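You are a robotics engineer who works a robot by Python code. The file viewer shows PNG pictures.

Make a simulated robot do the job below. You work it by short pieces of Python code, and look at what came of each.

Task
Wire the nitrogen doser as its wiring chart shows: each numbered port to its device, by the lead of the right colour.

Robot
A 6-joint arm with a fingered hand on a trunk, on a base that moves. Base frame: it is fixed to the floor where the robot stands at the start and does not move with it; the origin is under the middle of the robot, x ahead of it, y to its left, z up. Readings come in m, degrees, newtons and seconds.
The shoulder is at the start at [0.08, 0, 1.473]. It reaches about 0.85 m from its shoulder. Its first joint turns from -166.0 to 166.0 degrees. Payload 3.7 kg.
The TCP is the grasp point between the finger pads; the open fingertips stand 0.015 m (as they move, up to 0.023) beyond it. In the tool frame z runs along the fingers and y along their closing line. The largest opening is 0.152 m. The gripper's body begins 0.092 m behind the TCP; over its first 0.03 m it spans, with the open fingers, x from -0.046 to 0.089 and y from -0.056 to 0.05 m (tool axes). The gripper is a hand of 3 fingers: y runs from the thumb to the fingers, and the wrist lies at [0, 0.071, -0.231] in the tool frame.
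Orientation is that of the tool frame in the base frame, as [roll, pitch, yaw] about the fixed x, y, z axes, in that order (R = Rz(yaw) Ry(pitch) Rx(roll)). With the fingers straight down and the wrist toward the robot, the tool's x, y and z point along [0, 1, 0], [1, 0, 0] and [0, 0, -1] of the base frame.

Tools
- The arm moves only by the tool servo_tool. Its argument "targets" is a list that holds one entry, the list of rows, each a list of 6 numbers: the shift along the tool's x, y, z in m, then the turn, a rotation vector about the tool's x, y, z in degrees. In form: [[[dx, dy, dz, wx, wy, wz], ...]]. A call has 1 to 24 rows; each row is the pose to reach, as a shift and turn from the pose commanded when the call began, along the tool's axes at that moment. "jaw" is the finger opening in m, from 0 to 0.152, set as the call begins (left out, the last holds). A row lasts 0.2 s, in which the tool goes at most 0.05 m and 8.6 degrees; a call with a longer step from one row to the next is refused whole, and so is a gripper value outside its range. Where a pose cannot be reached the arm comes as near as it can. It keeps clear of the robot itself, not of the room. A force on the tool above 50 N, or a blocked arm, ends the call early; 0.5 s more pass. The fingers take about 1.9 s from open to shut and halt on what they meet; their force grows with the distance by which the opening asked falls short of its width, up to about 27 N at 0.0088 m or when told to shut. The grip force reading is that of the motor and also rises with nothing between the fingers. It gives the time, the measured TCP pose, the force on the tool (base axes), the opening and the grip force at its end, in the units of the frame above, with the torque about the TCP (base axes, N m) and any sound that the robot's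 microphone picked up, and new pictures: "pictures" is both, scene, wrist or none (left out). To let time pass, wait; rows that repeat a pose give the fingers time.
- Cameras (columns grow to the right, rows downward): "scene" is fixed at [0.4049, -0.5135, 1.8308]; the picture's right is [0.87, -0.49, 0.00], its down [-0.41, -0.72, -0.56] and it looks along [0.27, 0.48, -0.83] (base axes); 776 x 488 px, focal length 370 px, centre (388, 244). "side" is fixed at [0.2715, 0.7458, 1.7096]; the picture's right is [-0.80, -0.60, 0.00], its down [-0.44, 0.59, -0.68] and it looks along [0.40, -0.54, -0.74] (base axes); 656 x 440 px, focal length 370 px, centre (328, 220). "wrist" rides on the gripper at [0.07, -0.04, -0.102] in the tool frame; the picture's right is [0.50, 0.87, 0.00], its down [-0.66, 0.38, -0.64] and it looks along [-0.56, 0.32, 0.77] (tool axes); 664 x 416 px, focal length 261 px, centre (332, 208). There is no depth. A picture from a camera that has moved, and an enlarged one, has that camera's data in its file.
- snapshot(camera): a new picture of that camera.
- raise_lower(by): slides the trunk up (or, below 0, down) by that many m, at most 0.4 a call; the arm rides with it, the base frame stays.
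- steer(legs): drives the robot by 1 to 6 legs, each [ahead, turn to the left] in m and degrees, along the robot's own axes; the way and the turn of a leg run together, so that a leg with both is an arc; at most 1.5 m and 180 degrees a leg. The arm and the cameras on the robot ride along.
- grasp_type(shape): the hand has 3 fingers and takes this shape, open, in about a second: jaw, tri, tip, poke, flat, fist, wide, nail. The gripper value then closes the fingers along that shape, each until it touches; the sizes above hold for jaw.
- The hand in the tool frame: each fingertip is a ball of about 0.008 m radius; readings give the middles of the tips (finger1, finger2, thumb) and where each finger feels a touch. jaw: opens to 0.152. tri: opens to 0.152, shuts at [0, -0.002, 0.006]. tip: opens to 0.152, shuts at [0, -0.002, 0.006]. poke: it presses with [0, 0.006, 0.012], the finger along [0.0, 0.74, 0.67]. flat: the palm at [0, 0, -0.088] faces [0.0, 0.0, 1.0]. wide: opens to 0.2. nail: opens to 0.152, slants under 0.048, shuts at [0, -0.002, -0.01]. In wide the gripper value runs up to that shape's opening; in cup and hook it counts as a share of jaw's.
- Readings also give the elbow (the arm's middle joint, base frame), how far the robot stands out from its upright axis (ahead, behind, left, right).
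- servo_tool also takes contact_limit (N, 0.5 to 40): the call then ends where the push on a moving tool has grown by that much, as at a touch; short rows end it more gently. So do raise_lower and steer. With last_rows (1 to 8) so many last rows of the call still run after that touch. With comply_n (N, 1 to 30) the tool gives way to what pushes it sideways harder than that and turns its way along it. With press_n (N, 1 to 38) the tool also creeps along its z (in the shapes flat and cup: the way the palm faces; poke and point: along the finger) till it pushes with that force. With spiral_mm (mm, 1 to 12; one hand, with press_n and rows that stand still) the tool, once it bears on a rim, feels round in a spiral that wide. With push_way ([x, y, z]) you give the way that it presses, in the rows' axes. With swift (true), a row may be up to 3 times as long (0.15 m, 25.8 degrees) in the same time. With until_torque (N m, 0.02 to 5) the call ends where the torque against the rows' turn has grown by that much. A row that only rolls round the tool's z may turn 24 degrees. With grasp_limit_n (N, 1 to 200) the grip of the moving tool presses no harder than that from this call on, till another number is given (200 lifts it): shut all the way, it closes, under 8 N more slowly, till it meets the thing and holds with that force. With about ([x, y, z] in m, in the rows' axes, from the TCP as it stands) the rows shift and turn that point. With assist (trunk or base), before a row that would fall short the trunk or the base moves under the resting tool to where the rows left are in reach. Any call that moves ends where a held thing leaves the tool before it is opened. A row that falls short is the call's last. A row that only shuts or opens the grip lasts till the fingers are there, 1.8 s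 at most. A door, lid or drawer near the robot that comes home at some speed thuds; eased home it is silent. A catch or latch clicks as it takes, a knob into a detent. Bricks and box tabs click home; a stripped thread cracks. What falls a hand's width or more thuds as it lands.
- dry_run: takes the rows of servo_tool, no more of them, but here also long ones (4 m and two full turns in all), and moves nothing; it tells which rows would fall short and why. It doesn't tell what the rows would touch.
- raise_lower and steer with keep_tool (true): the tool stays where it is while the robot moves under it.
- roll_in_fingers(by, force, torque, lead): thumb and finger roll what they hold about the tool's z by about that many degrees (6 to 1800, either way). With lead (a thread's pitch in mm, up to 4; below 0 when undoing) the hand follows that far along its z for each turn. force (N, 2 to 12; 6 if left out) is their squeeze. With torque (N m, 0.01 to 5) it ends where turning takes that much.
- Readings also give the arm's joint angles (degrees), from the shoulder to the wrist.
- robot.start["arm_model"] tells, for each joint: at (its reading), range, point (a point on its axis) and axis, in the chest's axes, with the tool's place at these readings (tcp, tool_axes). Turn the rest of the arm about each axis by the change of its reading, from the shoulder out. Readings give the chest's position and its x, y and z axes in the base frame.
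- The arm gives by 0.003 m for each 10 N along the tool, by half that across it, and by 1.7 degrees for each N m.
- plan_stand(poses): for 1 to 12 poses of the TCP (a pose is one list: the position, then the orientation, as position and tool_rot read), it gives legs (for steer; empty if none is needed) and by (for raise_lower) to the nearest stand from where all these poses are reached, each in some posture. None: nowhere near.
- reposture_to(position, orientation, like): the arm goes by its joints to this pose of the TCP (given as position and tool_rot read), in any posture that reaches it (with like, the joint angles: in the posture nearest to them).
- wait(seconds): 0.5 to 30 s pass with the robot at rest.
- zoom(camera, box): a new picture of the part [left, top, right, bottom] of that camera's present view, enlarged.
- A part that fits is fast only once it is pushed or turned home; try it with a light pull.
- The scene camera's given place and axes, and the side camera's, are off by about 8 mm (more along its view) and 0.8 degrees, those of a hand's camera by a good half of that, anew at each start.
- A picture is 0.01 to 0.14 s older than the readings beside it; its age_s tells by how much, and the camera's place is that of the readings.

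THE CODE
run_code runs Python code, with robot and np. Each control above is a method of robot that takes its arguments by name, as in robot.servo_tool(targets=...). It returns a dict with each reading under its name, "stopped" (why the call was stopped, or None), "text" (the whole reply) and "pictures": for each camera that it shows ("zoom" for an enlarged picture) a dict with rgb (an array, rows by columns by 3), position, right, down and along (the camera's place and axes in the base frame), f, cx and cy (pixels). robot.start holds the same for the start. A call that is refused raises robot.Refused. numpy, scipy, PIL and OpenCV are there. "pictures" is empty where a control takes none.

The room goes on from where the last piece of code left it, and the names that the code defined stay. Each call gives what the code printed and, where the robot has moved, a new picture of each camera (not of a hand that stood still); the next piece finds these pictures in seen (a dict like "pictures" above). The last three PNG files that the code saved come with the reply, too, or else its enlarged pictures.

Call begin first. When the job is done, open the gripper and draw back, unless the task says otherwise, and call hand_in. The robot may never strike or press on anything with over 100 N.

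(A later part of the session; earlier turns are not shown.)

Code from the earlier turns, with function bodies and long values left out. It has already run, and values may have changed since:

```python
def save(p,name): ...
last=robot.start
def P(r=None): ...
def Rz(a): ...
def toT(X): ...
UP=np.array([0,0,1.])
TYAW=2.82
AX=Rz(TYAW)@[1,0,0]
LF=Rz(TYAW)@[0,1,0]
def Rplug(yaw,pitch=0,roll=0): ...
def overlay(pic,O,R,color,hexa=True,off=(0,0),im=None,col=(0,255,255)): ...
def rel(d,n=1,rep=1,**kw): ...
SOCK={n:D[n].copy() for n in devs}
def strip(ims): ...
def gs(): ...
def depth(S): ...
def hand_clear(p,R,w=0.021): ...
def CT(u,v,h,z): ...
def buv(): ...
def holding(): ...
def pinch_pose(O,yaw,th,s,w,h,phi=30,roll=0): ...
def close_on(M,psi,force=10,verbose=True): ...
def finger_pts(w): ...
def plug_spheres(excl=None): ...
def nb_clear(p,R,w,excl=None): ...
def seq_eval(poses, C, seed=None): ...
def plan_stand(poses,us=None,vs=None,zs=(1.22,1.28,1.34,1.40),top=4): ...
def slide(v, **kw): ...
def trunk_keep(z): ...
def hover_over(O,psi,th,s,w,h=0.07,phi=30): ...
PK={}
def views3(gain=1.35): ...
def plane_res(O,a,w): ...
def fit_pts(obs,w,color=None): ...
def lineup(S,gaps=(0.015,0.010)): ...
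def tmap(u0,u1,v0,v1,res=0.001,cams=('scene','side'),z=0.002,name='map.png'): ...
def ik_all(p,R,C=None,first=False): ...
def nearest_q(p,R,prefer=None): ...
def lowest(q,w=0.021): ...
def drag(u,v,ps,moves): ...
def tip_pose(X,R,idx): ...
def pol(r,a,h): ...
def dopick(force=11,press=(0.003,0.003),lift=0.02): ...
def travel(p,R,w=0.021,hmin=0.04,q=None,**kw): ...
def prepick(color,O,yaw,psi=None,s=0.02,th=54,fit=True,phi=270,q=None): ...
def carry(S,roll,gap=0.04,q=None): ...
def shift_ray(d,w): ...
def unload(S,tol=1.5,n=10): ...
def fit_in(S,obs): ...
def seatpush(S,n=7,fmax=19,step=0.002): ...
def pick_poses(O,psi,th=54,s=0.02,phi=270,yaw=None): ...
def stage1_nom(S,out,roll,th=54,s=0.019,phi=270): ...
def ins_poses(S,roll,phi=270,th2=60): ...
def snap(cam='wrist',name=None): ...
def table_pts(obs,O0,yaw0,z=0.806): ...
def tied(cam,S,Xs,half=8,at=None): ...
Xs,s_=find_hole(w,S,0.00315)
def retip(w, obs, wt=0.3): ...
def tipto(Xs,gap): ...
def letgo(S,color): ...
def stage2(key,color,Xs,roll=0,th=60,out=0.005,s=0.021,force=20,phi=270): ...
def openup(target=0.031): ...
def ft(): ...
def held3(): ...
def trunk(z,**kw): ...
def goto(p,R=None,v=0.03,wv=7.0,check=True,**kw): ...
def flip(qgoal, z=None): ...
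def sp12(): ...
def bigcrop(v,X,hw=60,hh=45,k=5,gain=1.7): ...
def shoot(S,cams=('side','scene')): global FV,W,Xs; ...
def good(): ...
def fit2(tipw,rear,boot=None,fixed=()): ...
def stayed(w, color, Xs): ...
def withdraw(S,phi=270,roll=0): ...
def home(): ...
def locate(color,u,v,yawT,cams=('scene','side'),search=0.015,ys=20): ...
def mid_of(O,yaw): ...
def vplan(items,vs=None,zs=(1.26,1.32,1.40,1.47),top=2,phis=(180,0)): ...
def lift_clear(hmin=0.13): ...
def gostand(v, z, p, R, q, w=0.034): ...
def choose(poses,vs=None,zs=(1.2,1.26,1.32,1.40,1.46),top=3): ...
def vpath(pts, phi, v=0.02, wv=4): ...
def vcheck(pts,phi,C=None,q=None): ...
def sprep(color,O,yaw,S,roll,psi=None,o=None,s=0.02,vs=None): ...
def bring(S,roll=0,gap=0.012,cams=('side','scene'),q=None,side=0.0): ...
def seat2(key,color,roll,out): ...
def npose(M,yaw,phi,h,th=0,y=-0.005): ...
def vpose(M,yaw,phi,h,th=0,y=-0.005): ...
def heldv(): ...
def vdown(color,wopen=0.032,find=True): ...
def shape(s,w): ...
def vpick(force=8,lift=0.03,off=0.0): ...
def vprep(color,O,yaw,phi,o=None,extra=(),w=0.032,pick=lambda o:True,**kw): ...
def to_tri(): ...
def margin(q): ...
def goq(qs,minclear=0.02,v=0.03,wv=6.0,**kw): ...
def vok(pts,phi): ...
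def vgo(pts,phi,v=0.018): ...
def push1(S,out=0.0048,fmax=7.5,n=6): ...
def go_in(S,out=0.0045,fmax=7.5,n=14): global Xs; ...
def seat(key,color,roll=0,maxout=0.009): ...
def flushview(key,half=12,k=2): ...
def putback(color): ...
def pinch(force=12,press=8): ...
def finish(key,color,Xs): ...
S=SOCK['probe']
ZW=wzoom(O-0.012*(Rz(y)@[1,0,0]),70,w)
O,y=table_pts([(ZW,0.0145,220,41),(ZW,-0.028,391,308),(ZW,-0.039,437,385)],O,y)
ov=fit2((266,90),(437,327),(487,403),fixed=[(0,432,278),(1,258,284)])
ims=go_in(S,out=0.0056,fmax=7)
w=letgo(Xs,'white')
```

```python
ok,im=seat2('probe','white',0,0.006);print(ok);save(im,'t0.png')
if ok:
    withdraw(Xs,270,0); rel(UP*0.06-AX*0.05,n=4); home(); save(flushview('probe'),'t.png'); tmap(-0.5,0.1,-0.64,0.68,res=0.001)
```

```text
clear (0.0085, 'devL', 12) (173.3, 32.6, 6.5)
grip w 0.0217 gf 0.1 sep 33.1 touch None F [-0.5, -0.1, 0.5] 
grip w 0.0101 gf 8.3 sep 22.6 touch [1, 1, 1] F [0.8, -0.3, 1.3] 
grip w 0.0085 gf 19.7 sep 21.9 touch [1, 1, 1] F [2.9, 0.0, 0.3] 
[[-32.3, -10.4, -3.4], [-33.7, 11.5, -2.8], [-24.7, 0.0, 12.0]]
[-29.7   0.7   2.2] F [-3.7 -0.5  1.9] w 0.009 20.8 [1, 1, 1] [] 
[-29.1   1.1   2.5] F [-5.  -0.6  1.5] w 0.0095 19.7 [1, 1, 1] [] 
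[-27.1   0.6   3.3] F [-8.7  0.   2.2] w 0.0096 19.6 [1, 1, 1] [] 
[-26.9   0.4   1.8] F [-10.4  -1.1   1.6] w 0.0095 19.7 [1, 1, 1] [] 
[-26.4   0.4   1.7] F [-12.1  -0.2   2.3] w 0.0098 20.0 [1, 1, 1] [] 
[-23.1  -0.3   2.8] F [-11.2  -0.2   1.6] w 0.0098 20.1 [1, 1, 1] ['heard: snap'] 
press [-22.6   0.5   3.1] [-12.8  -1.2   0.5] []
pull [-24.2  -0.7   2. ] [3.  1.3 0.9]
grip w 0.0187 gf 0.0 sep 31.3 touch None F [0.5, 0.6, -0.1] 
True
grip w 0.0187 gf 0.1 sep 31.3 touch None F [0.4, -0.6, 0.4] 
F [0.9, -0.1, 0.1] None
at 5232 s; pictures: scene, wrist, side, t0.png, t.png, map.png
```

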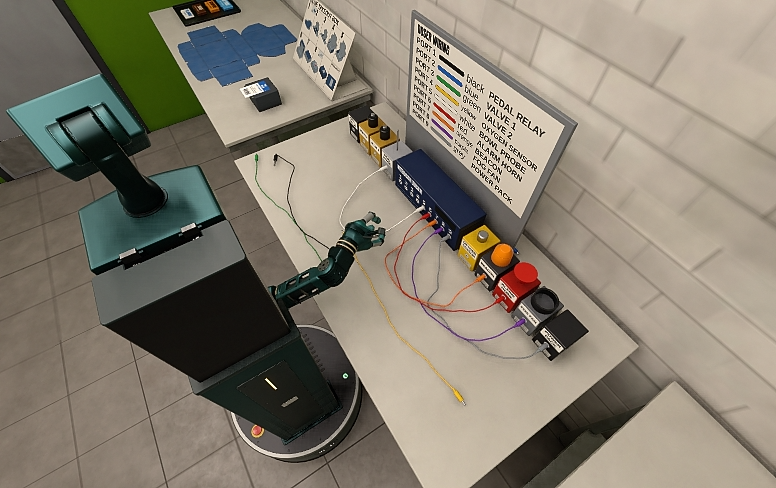

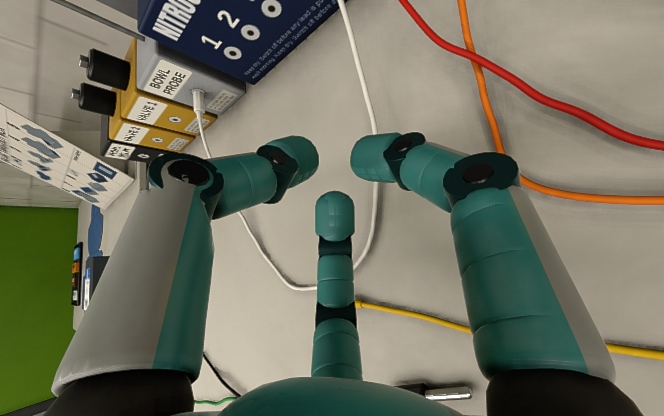

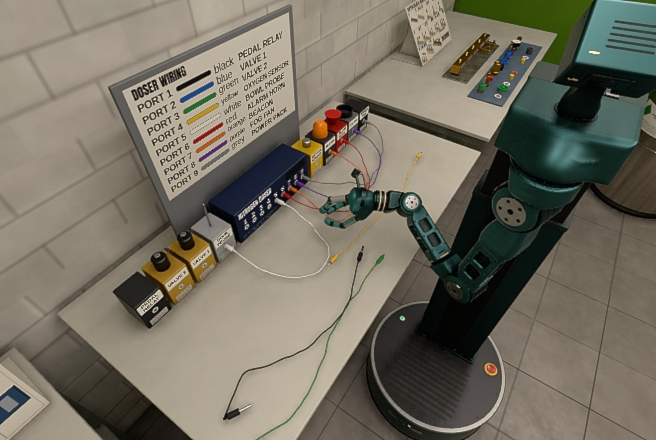

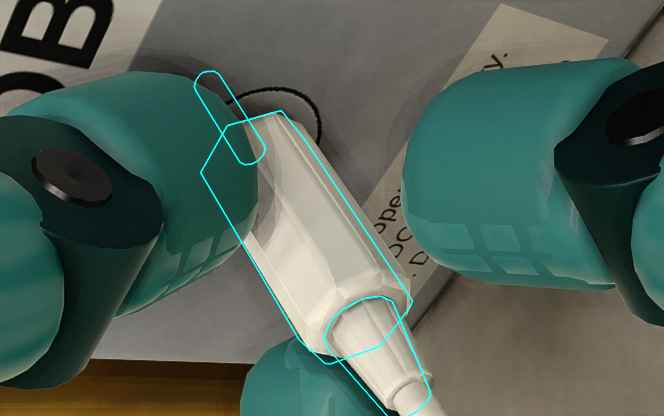

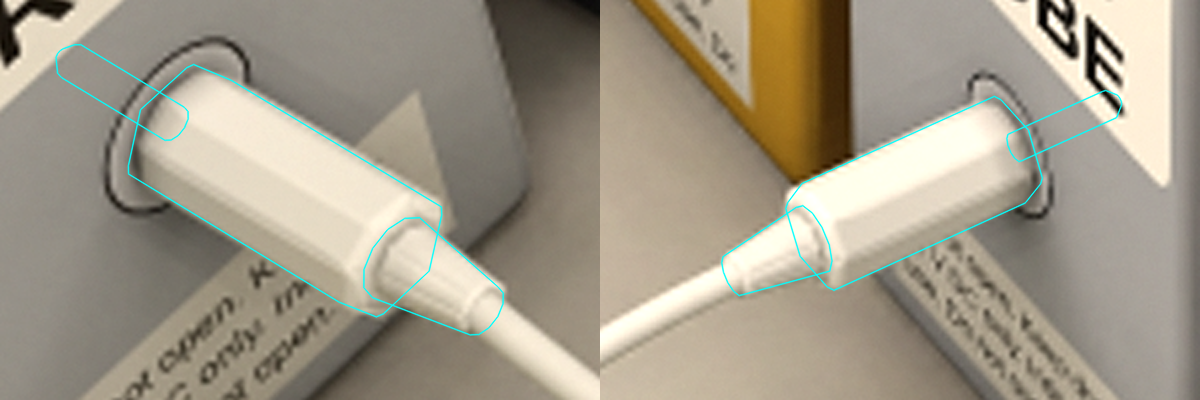

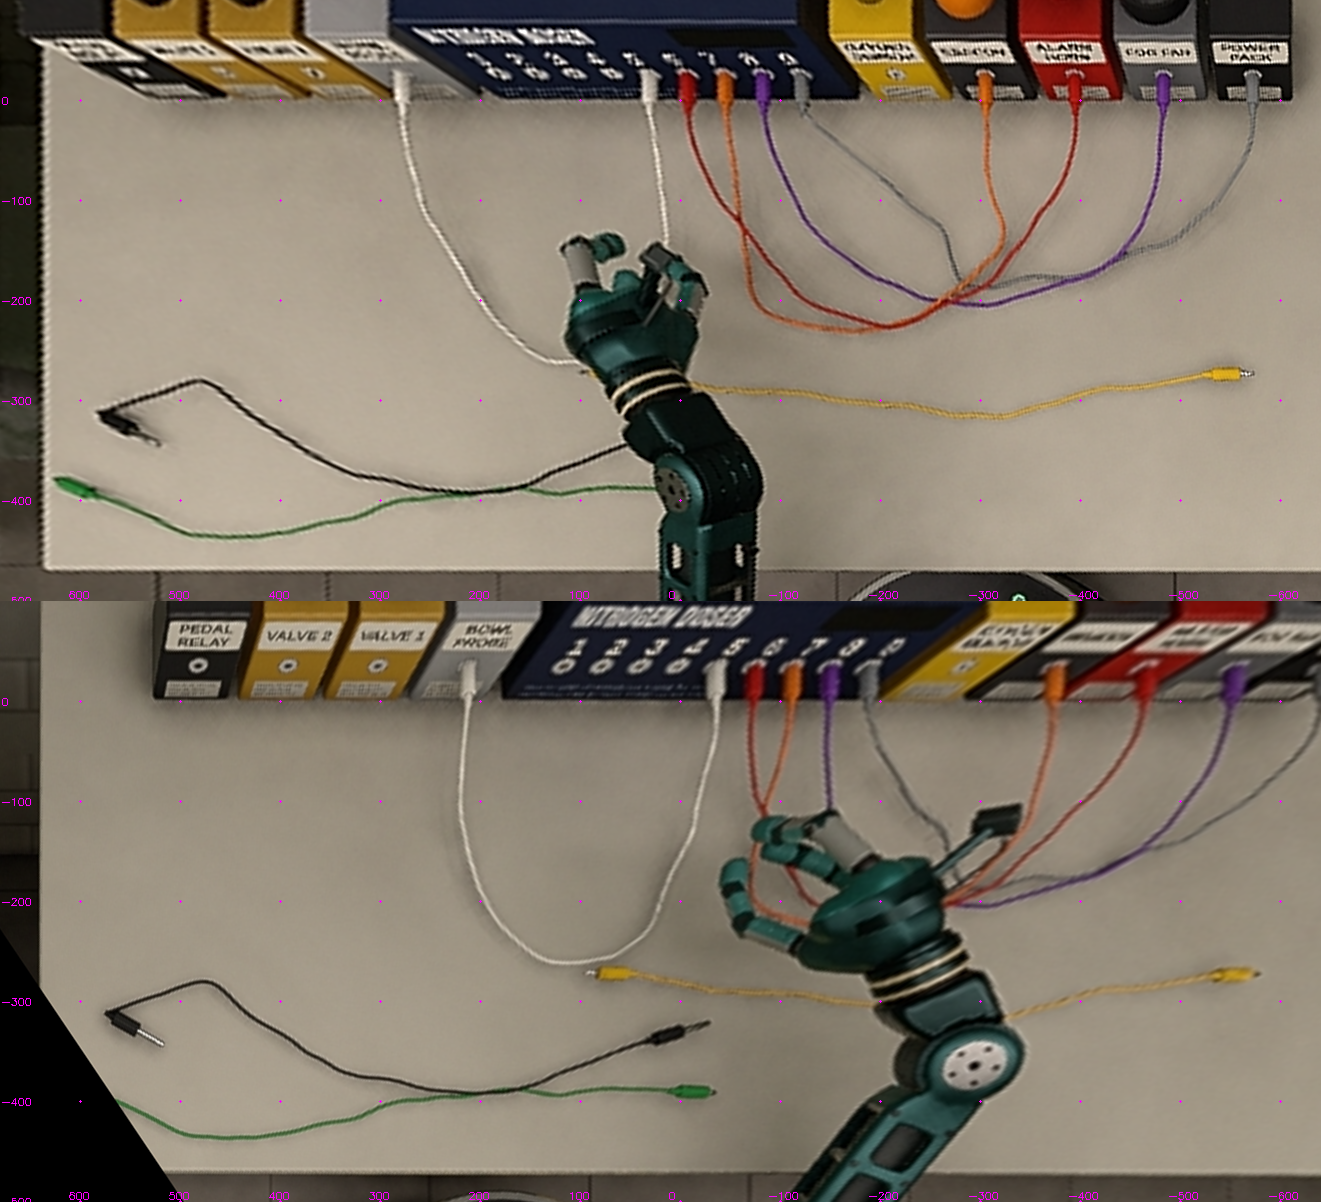

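```python
O,y,im=locate('yellow',-0.273,-0.56,-90);save(im,'t0.png')
im=vprep('yellow',O,y,0,pick=lambda o:o[7][0][6]>0 and o[7][0][0]<123,vs=[-0.6,-0.56,-0.52,-0.48],zs=(1.33,1.4,1.46));save(im,'t.png')
print(toT(PK['O']),PK['yaw'],last['joint angles'],buv())
```

```text
scene [ 0.6871 -0.4344  0.806 ] -85.7 0.52
side [ 0.6867 -0.435   0.806 ] -85.6 0.56
yellow [-0.2746 -0.5607  0.006 ] -85.6
(np.float64(23.6), np.float64(-0.667), -0.48, 1.46, 25, 0.1755) [115.   9.   0.  83.  20. -57. 147.]
via QT
base [-0.668 -0.476 90.08 ] 
wrist fit [-0.5 -0.2] -85.8 0.52
[-0.2749 -0.5601  0.006 ] -85.81995496110105 [116.5, 10.8, 0.0, 70.0, 24.7, -46.7, 140.4] [-0.6675 -0.4758 90.08  ]
at 5251 s; pictures: scene, wrist, side, t0.png, t.png
```

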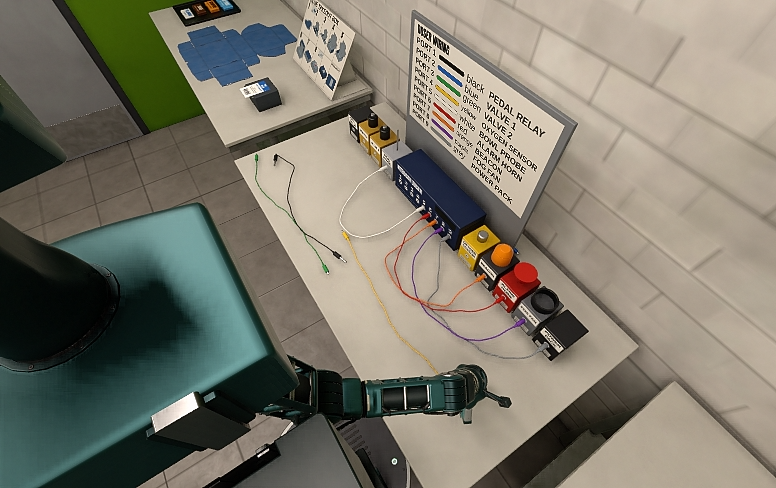

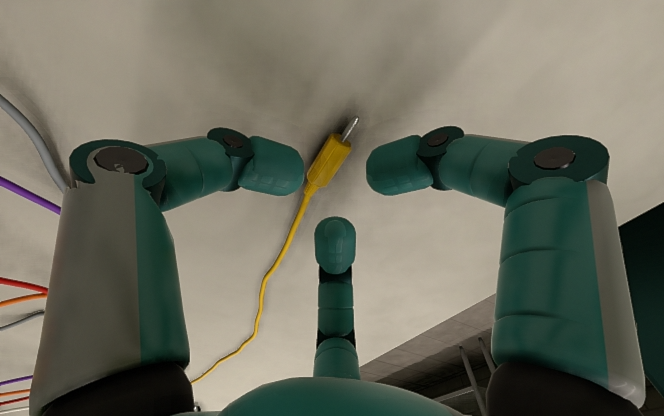

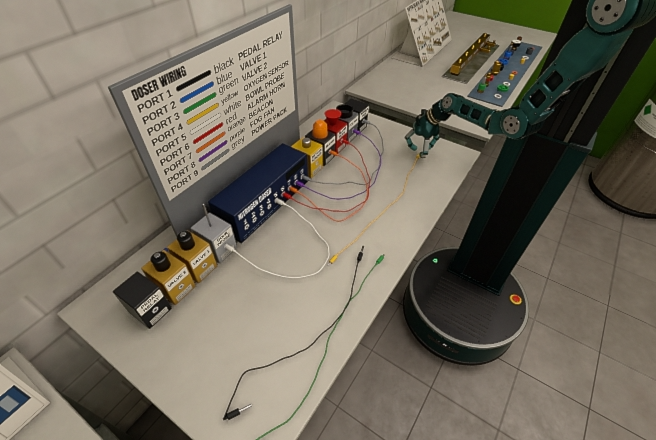

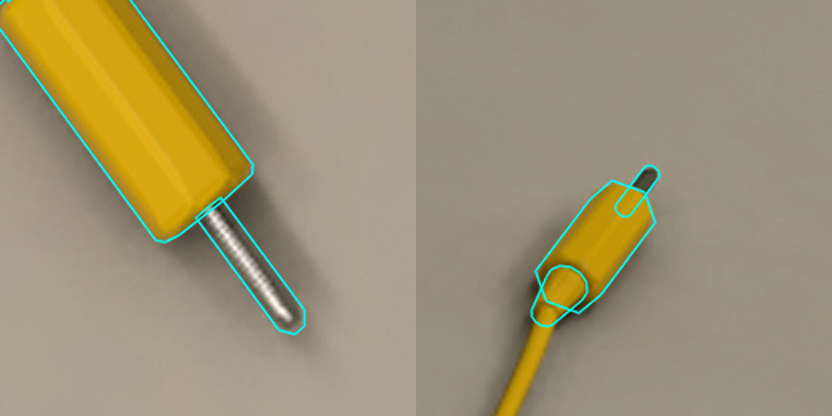

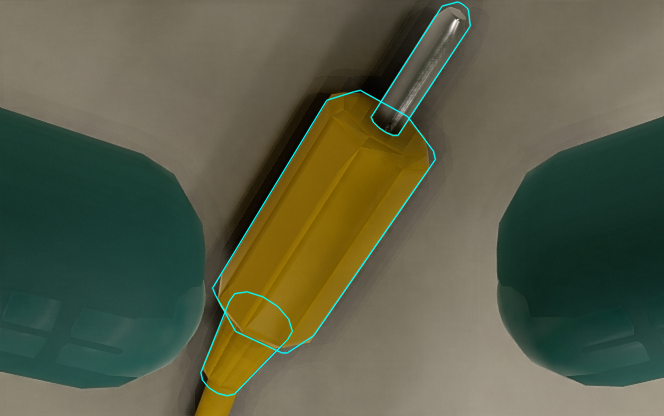

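```python
if vpick():
    slide(-0.55);ft();print(toT(P()))
pts=[(-0.30,-0.52,0.12,-70,0),(-0.30,-0.40,0.2,-45,0),(-0.27,-0.30,0.2,-20,5)]
vcheck(pts,0)
vcheck([(-0.22,-0.27,0.08,-8,10),(-0.15,-0.26,0.05,-5,15),(-0.10,-0.255,0.035,-3,17),(-0.08,-0.255,0.022,-3,18)],0,C=CT(*buv(),1.32))
```

```text
w 0.0163 gf 7.9 F [0.0, 0.2, 0.5] touch [1, 1, 1] [[11.2, 5.9, -12.4], [-13.0, 7.1, -11.3], [0.2, -17.0, -11.0]] h [10.3  9.3  8.8]
w 0.0149 gf 8.2 F [0.0, -0.6, 0.2] touch [1, 1, 1] [[11.2, 5.9, -11.0], [-12.0, 6.7, -11.2], [-0.1, -17.4, -9.6]] h [38.6 38.9 37.1]
base [-0.667 -0.547 92.18 ] 
w 0.015 gf 7.9 F [-0.8, 0.2, 0.3] touch [1, 1, 1] [[11.2, 5.9, -11.0], [-12.0, 6.7, -11.2], [-0.1, -17.4, -9.6]] h [38.3 38.5 36.9]
[-0.2741 -0.608   0.0273]
(-0.3, -0.52, 0.12) [107, 1, 0, 101, 23, -69, 143] err 0.0000 margin 29 (0.194, 'table')
(-0.3, -0.4, 0.2) [90, 5, 0, 114, 26, -88, 144] err 0.0000 margin 27 (0.2574, 'horntop')
(-0.27, -0.3, 0.2) [76, 14, 0, 102, 29, -87, 130] err 0.0000 margin 28 (0.2377, 'beacontop')
(-0.22, -0.27, 0.08) [75, 24, 0, 91, 32, -87, 118] err 0.0000 margin 28 (0.1466, 'table')
(-0.15, -0.26, 0.05) [76, 32, 0, 68, 33, -74, 104] err 0.0000 margin 41 (0.0958, 'devR')
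(-0.1, -0.255, 0.035) [77, 44, 0, 42, 37, -62, 91] err 0.0000 margin 40 (0.049, 'devR')
(-0.08, -0.255, 0.022) [77, 54, 0, 19, 43, -51, 80] err 0.0031 margin 17 (0.0307, 'devR')
at 5260 s; pictures: scene, wrist, side
```

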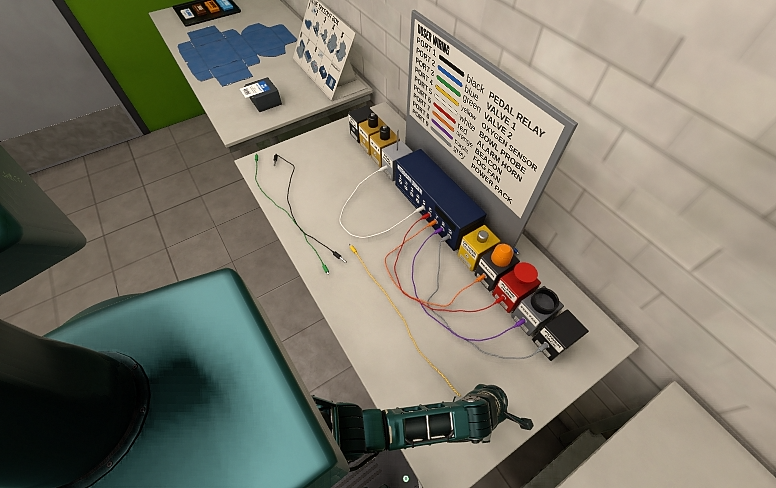

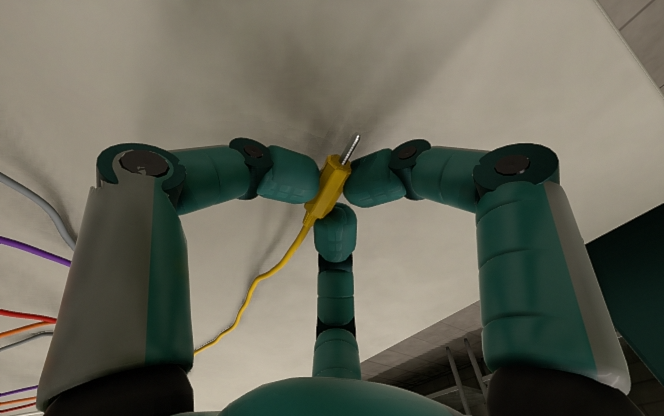

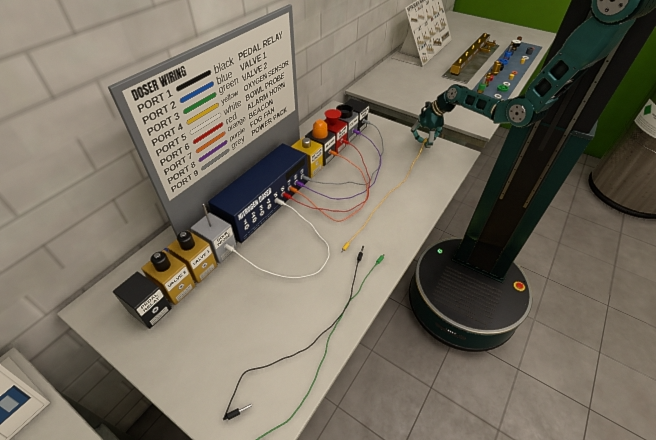

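```python
ok=vgo([(-0.25,-0.56,0.12,-60,0),(-0.22,-0.47,0.21,-30,3),(-0.20,-0.38,0.25,-10,8)],0)
if ok:
    slide(-0.48);trunk(1.31);ft();print(toT(P()))
    vcheck([(-0.17,-0.27,0.07,-5,13),(-0.11,-0.257,0.04,-3,17),(-0.08,-0.255,0.022,-3,18)],0)
```

```text
(-0.25, -0.56, 0.12) F [0.0, 1.0, 0.6] gf 8.0 [112, 13, 0, 85, 31, -73, 127]
(-0.22, -0.47, 0.21) F [0.2, -0.4, -0.2] gf 8.5 [101, 20, 0, 94, 36, -94, 120]
(-0.2, -0.38, 0.25) F [-0.2, -0.8, -1.1] gf 8.2 [90, 26, 0, 94, 38, -100, 113]
base [-0.661 -0.484 87.78 ] 
w 0.015 gf 7.8 F [0.0, 0.0, -1.0] touch [1, 1, 1] [[11.2, 5.9, -11.0], [-11.5, 6.9, -10.1], [-0.1, -17.4, -9.6]] h [103.6  99.6 100.7]
[-0.1882 -0.3525  0.0912]
(-0.17, -0.27, 0.07) [80, 26, 0, 86, 36, -89, 105] err 0.0000 margin 26 (0.118, 'devR')
(-0.11, -0.257, 0.04) [79, 34, 0, 63, 37, -76, 93] err 0.0000 margin 39 (0.059, 'devR')
(-0.08, -0.255, 0.022) [80, 42, 0, 45, 40, -67, 85] err 0.0000 margin 43 (0.0287, 'devR')
at 5271 s; pictures: scene, wrist, side
```

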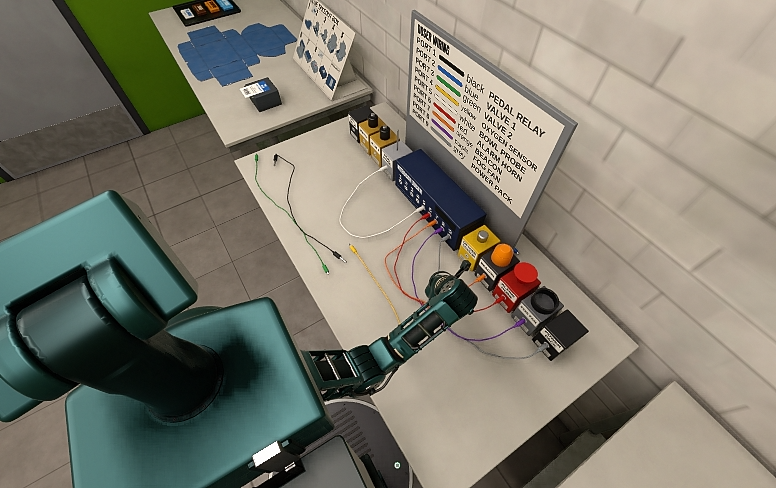

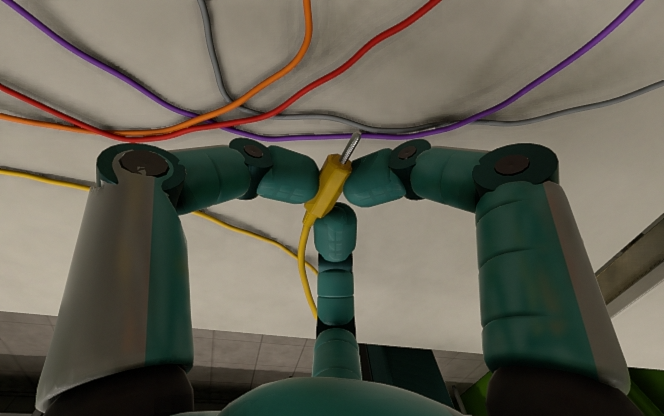

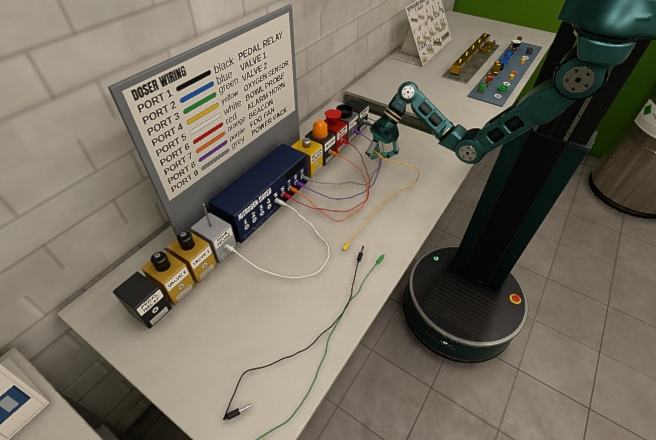

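```python
ok=vgo([(-0.17,-0.28,0.08,-5,13),(-0.11,-0.26,0.05,-3,17),(-0.082,-0.258,0.022,-3,18)],0)
if ok:
    O,y,im=vdown('yellow');save(im,'t.png')
```

```text
(-0.17, -0.28, 0.08) F [0.1, 0.1, 0.6] gf 8.3 [81, 26, 0, 88, 36, -92, 105]
(-0.11, -0.26, 0.05) F [0.2, 0.1, 0.5] gf 7.4 [80, 34, 0, 65, 37, -78, 94]
(-0.082, -0.258, 0.022) F [0.9, -0.1, 0.6] gf 7.9 [80, 41, 0, 46, 40, -68, 85]
down [18.2 11.  15.6] True
grip w 0.0313 gf 0.0 sep 42.8 touch None F [-0.1, 0.6, -0.7] 
yellow [-0.0634 -0.2531  0.006 ] 15.6 0.39
at 5282 s; pictures: scene, wrist, side, t.png
```

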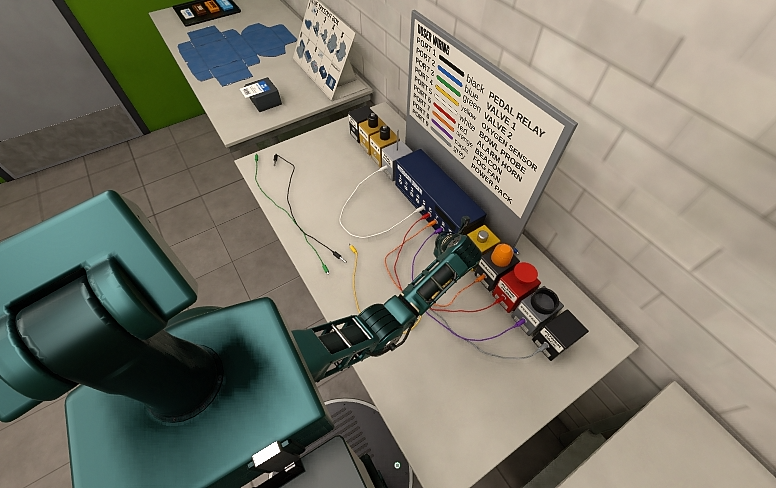

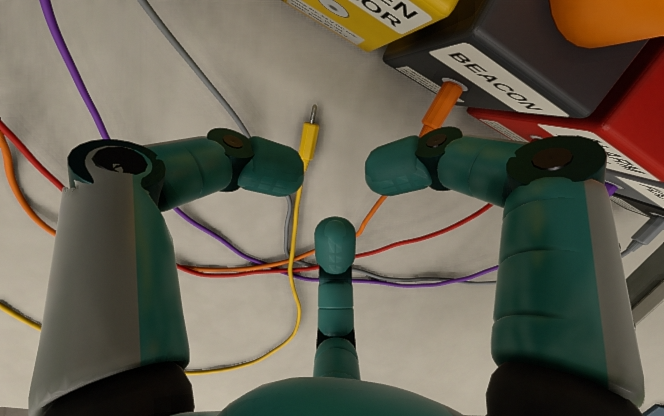

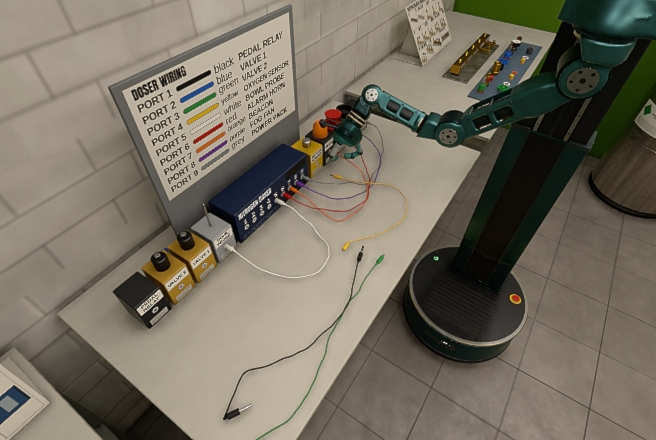

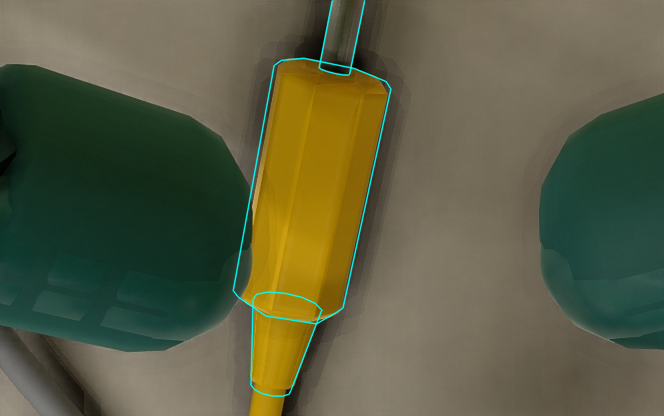

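```python
S=SOCK['oxygen'];psi=y-7.5
for p,R in pick_poses(O,psi,yaw=y): print(hand_clear(p,R,0.021),nb_clear(p,R,0.021))
for p,R in ins_poses(S,0): print(hand_clear(p,R,0.021),nb_clear(p,R,0.021))
to_tri();im=sprep('yellow',O,y,S,0);save(im,'t.png')
```

```text
(0.0476, 'table', 4) (52.5, 0.3, 56.6)
(0.0587, 'devR', 12) (46.6, 60.3, 56.6)
(0.0756, 'devR', 12) (75.4, 62.9, 73.5)
(-0.0044, 'devR', 12) (26.4, 42.9, -6.5)
(0.0039, 'devR', 12) (26.4, 32.6, 1.9)
(np.float64(24.3), np.float64(-0.661), np.float64(-0.6), 1.2, 25, 0.0426, 0.0088) [  53.   23.   87.  -64.  -33. -123.] [  52.   35.   55. -107.  -37.  -77.]
(np.float64(13.4), np.float64(-0.661), np.float64(-0.2), 1.32, 14, 0.0443, 0.0088) [112.  15.  74. -80.  30. -99.] [ 104.   25.   46.  -30.   33. -151.]
(np.float64(13.0), np.float64(-0.661), np.float64(-0.6), 1.26, 13, 0.0443, 0.0088) [  53.   22.   76.  -84.  -30. -100.] [  52.   42.   28. -127.  -46.  -50.]
base [-0.666 -0.594 87.88 ] 
wrist fit: moved(a,l) [ 1.3 -0.2] yaw 16.3 score 0.33
[53.9, 22.2, 0.0, 78.4, -79.0, -29.0, -104.7]
at 5305 s; pictures: scene, wrist, side, t.png
```

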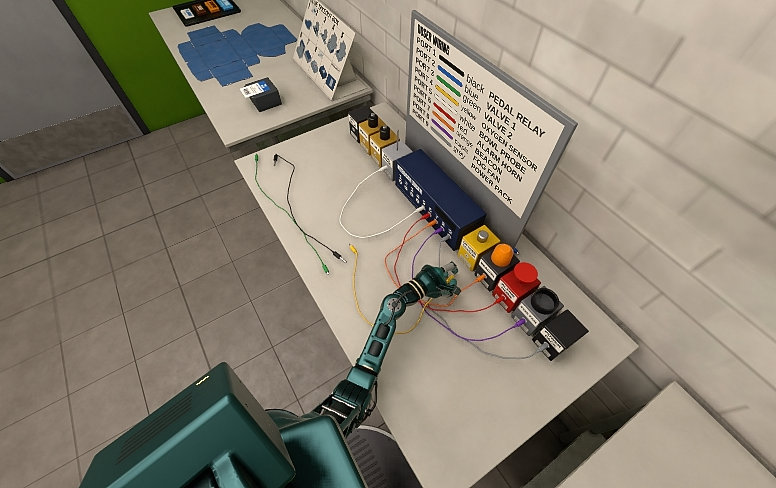

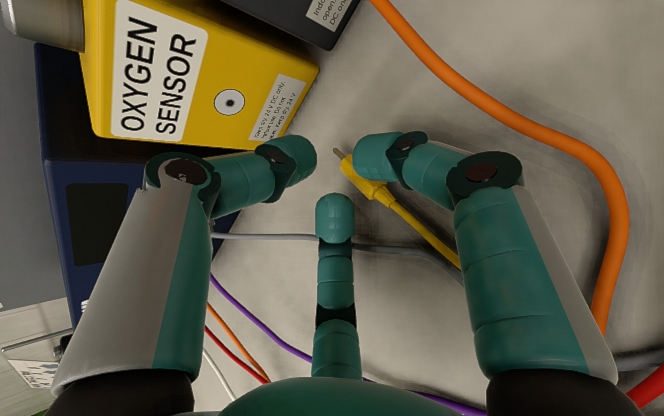

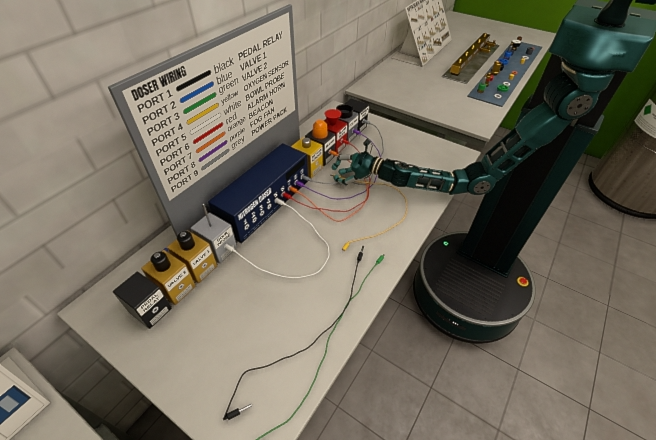

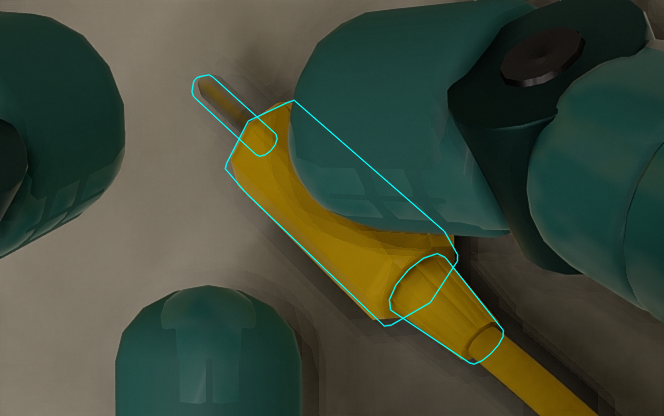

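```python
if pinch(): print(bring(S,0,cams=('side','scene'),side=0.0))
```

```text
w 0.0168 gf 0.0 F [1.3, 0.0, 6.4] touch [1, 1, 0] [[14.0, 8.2, 5.6], [-14.4, 8.4, 6.0], [0.0, -16.7, 5.9]] h [ 8.2  7.9 28.3]
w 0.003 gf 12.6 F [-0.4, 2.1, 7.6] touch [1, 1, 1] [[11.2, 7.3, 6.1], [-12.1, 6.9, 5.2], [-0.2, -2.2, 5.2]] h [ 9.5 10.4 17.8]
w 0.001 gf 12.4 F [-1.2, -0.8, -0.4] touch None [[9.6, 4.6, 5.0], [-10.3, 5.8, 5.0], [0.2, -0.5, 4.0]] h [29.1 28.1 33.8]
STOPPED stopped in row 2: the held thing left the tool; the commanded pose is now the measured one
grip w 0.001 gf 12.0 sep 19.9 touch None F [0.1, -0.3, -0.4] stopped in row 2: the held thing left the tool; the commanded pose is now the measured one
grip w 0.001 gf 12.0 sep 19.9 touch None F [0.2, -0.4, 0.1] 
wrist hole 0.95 [ 0.   0.1 -0.7]
side hole score 0.97 [0.  0.9 0.3]
scene hole score 0.97 [ 0.  -0.2  0.9]
nominal tip px [[258.0, 102.0], [437.0, 268.0], [190.0, 292.0]]
True
at 5317 s; pictures: scene, wrist, side, v0.png, v1.png, v2.png
```

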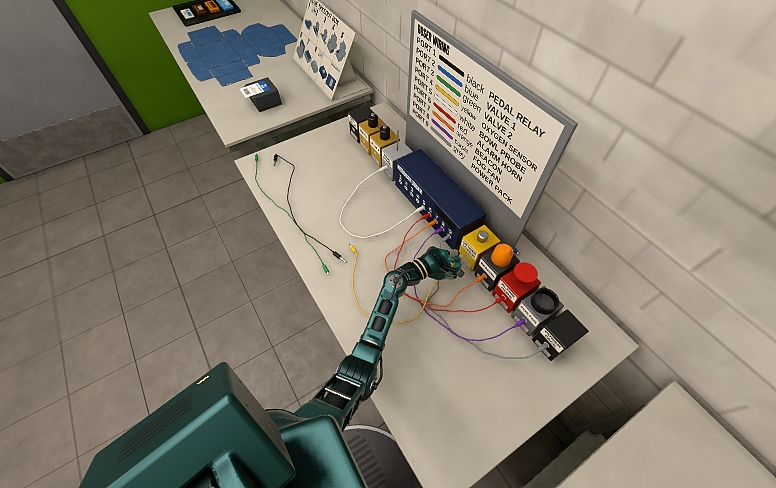

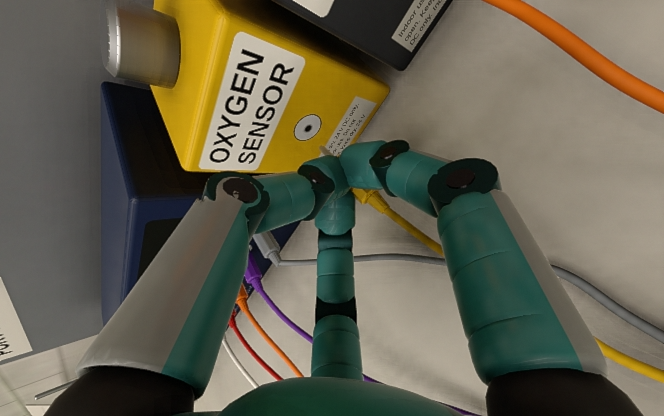

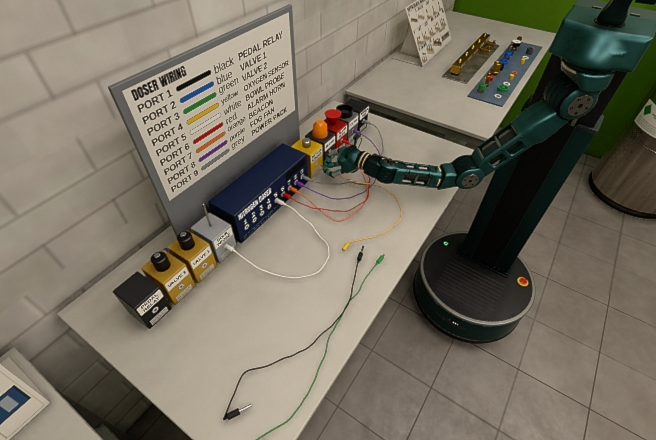

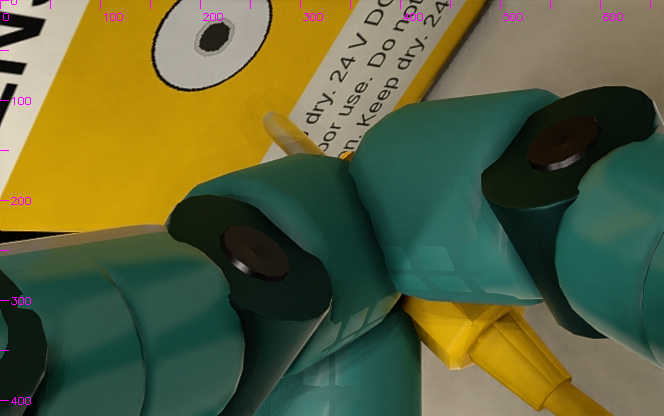

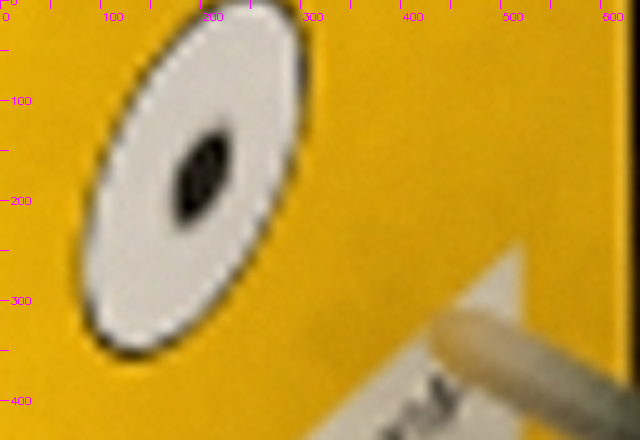

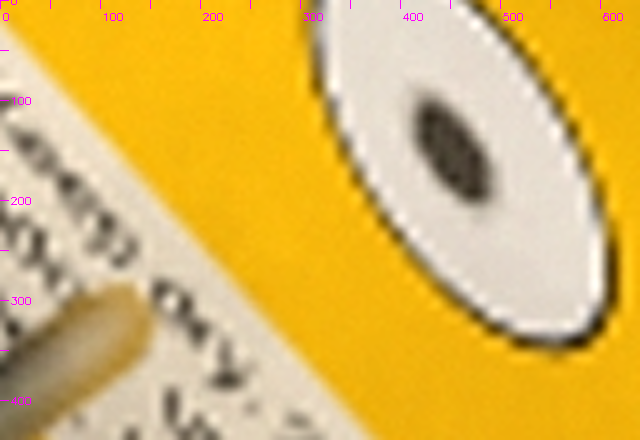

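```python
ov=fit2((267,115),(494,329),(557,397),fixed=[(0,432,328),(1,143,303)])
goto(P()-AX*0.042-LF*0.012,v=0.006);gs()
O,y,im=putback('yellow');save(strip([ov,im]),'t.png')
```

```text
res [ 0.2  0.7 -1.6  0.1  0.2 -0.7  1.3 -1.1 -0.3  0.3  0.8  3.1  1.1] yaw,pitch [8.5 4.9] lat,up,skew,s [  1.5   8.8   3.2 -17. ]
grip w 0.001 gf 12.0 sep 19.9 touch None F [0.8, -0.7, -0.1] 
[-0.0698 -0.2429  0.006 ] 18.8 0.34
at 5326 s; pictures: scene, wrist, side, t.png
```

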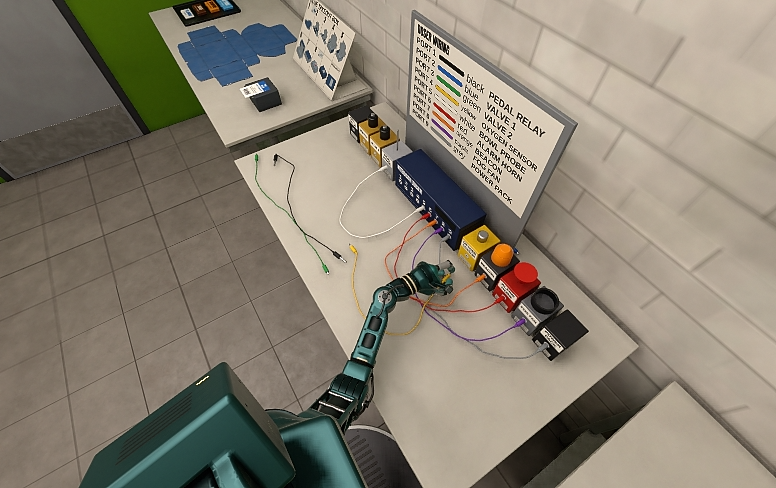

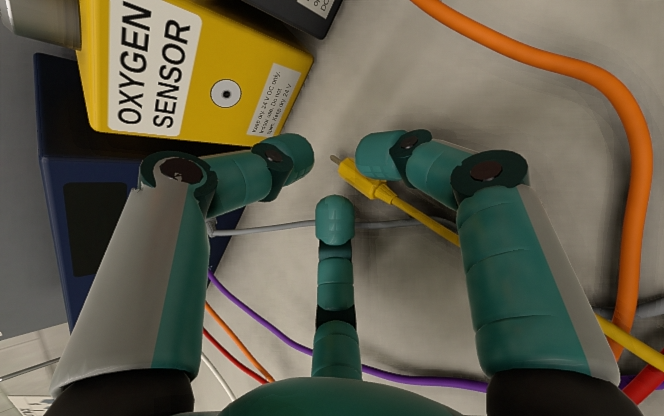

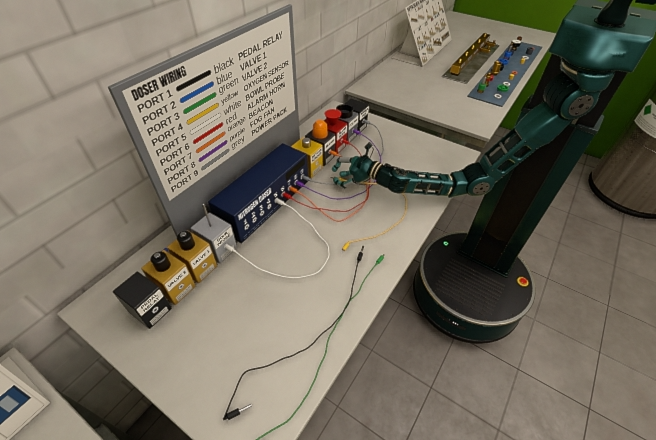

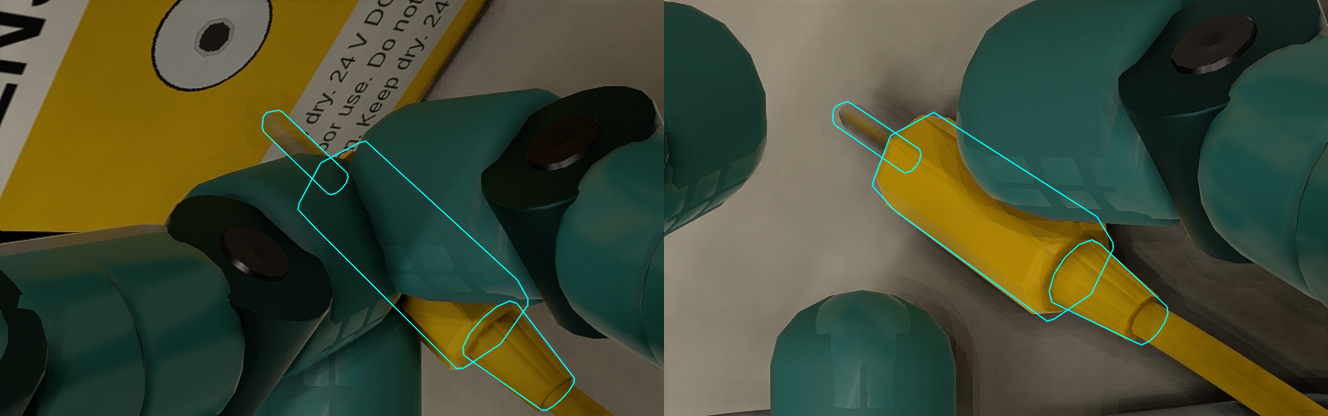

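```python
im=prepick('yellow',O,y,psi=y-2,q=np.array(last['joint angles']));save(im,'t.png')
print(pinch(),sp12())
```

```text
wrist fit: moved(a,l) [0. 1.] yaw 19.3 score 0.31
w 0.0167 gf 0.0 F [-0.6, 0.5, 7.6] touch [1, 1, 0] [[14.3, 7.4, 6.4], [-14.2, 8.3, 6.2], [0.5, -16.9, 5.6]] h [ 9.7  9.2 30.1]
w 0.0023 gf 12.0 F [2.8, 0.3, 8.1] touch [1, 1, 1] [[11.2, 6.3, 6.0], [-11.5, 7.4, 5.0], [-0.3, -2.7, 4.8]] h [ 9.4  9.2 17.6]
w 0.0005 gf 12.4 F [0.0, -0.1, 0.5] touch None [[8.8, 4.9, 5.3], [-10.4, 6.0, 5.4], [-0.3, 0.1, 3.8]] h [28.7 27.8 33.5]
False 19.231744590650116
at 5339 s; pictures: scene, wrist, side, t.png
```

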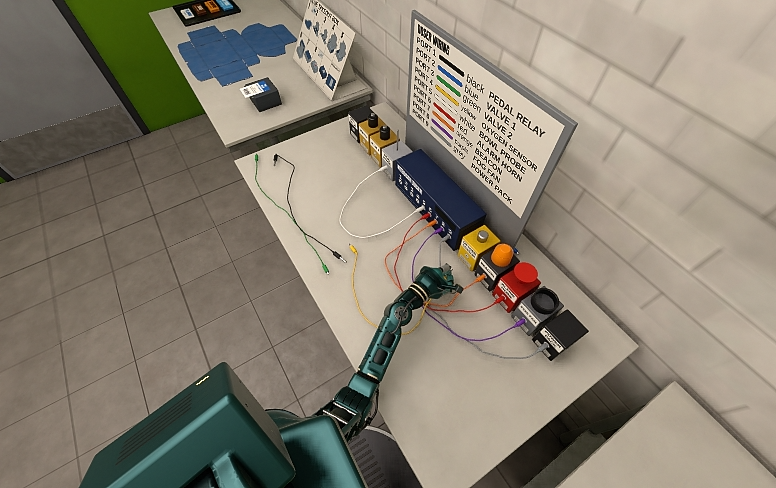

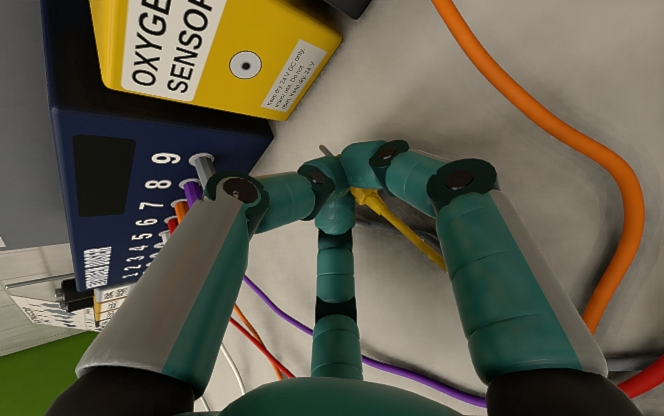

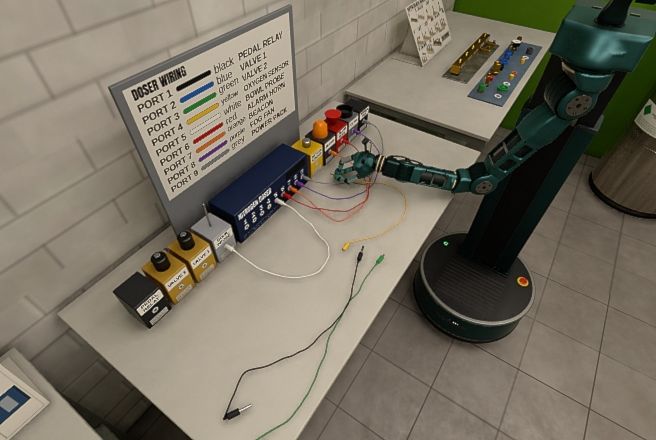

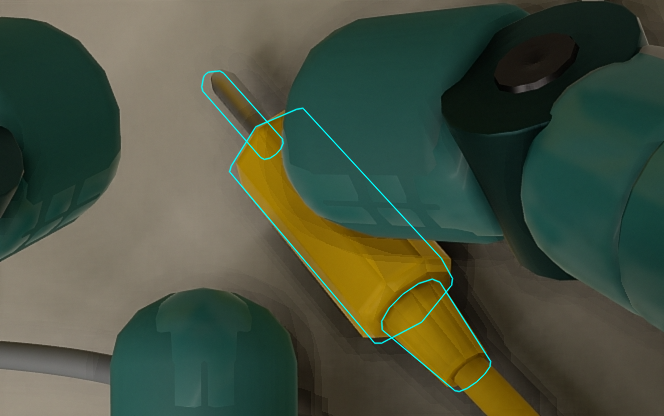

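```python
O,y,im0=putback('yellow')
im=prepick('yellow',O,y,psi=y-2,q=np.array(last['joint angles']));save(strip([im0,im]),'t.png')
PK['O']=PK['O']+0.0025*(Rz(y)@[0,1,0])
print(pinch(),sp12())
```

```text
[-0.0692 -0.2414  0.006 ] 24.3 0.34
wrist fit: moved(a,l) [-1. -1.] yaw 24.4 score 0.32
w 0.0158 gf 0.1 F [0.8, 0.5, 7.5] touch [1, 1, 0] [[14.1, 7.8, 5.4], [-13.2, 7.6, 5.3], [0.1, -15.5, 6.0]] h [ 9.9 10.3 28.6]
w 0.0034 gf 11.4 F [1.0, 1.6, 8.1] touch [1, 1, 1] [[11.9, 6.5, 4.7], [-11.0, 6.6, 5.1], [-0.2, -3.6, 5.9]] h [ 9.7  9.5 17.3]
w 0.0018 gf 11.9 F [0.3, -0.7, -0.4] touch None [[9.6, 4.5, 4.6], [-9.6, 5.7, 4.4], [0.0, -0.8, 4.9]] h [30.2 29.4 34.4]
False 19.238503060269526
at 5358 s; pictures: scene, wrist, side, t.png
```

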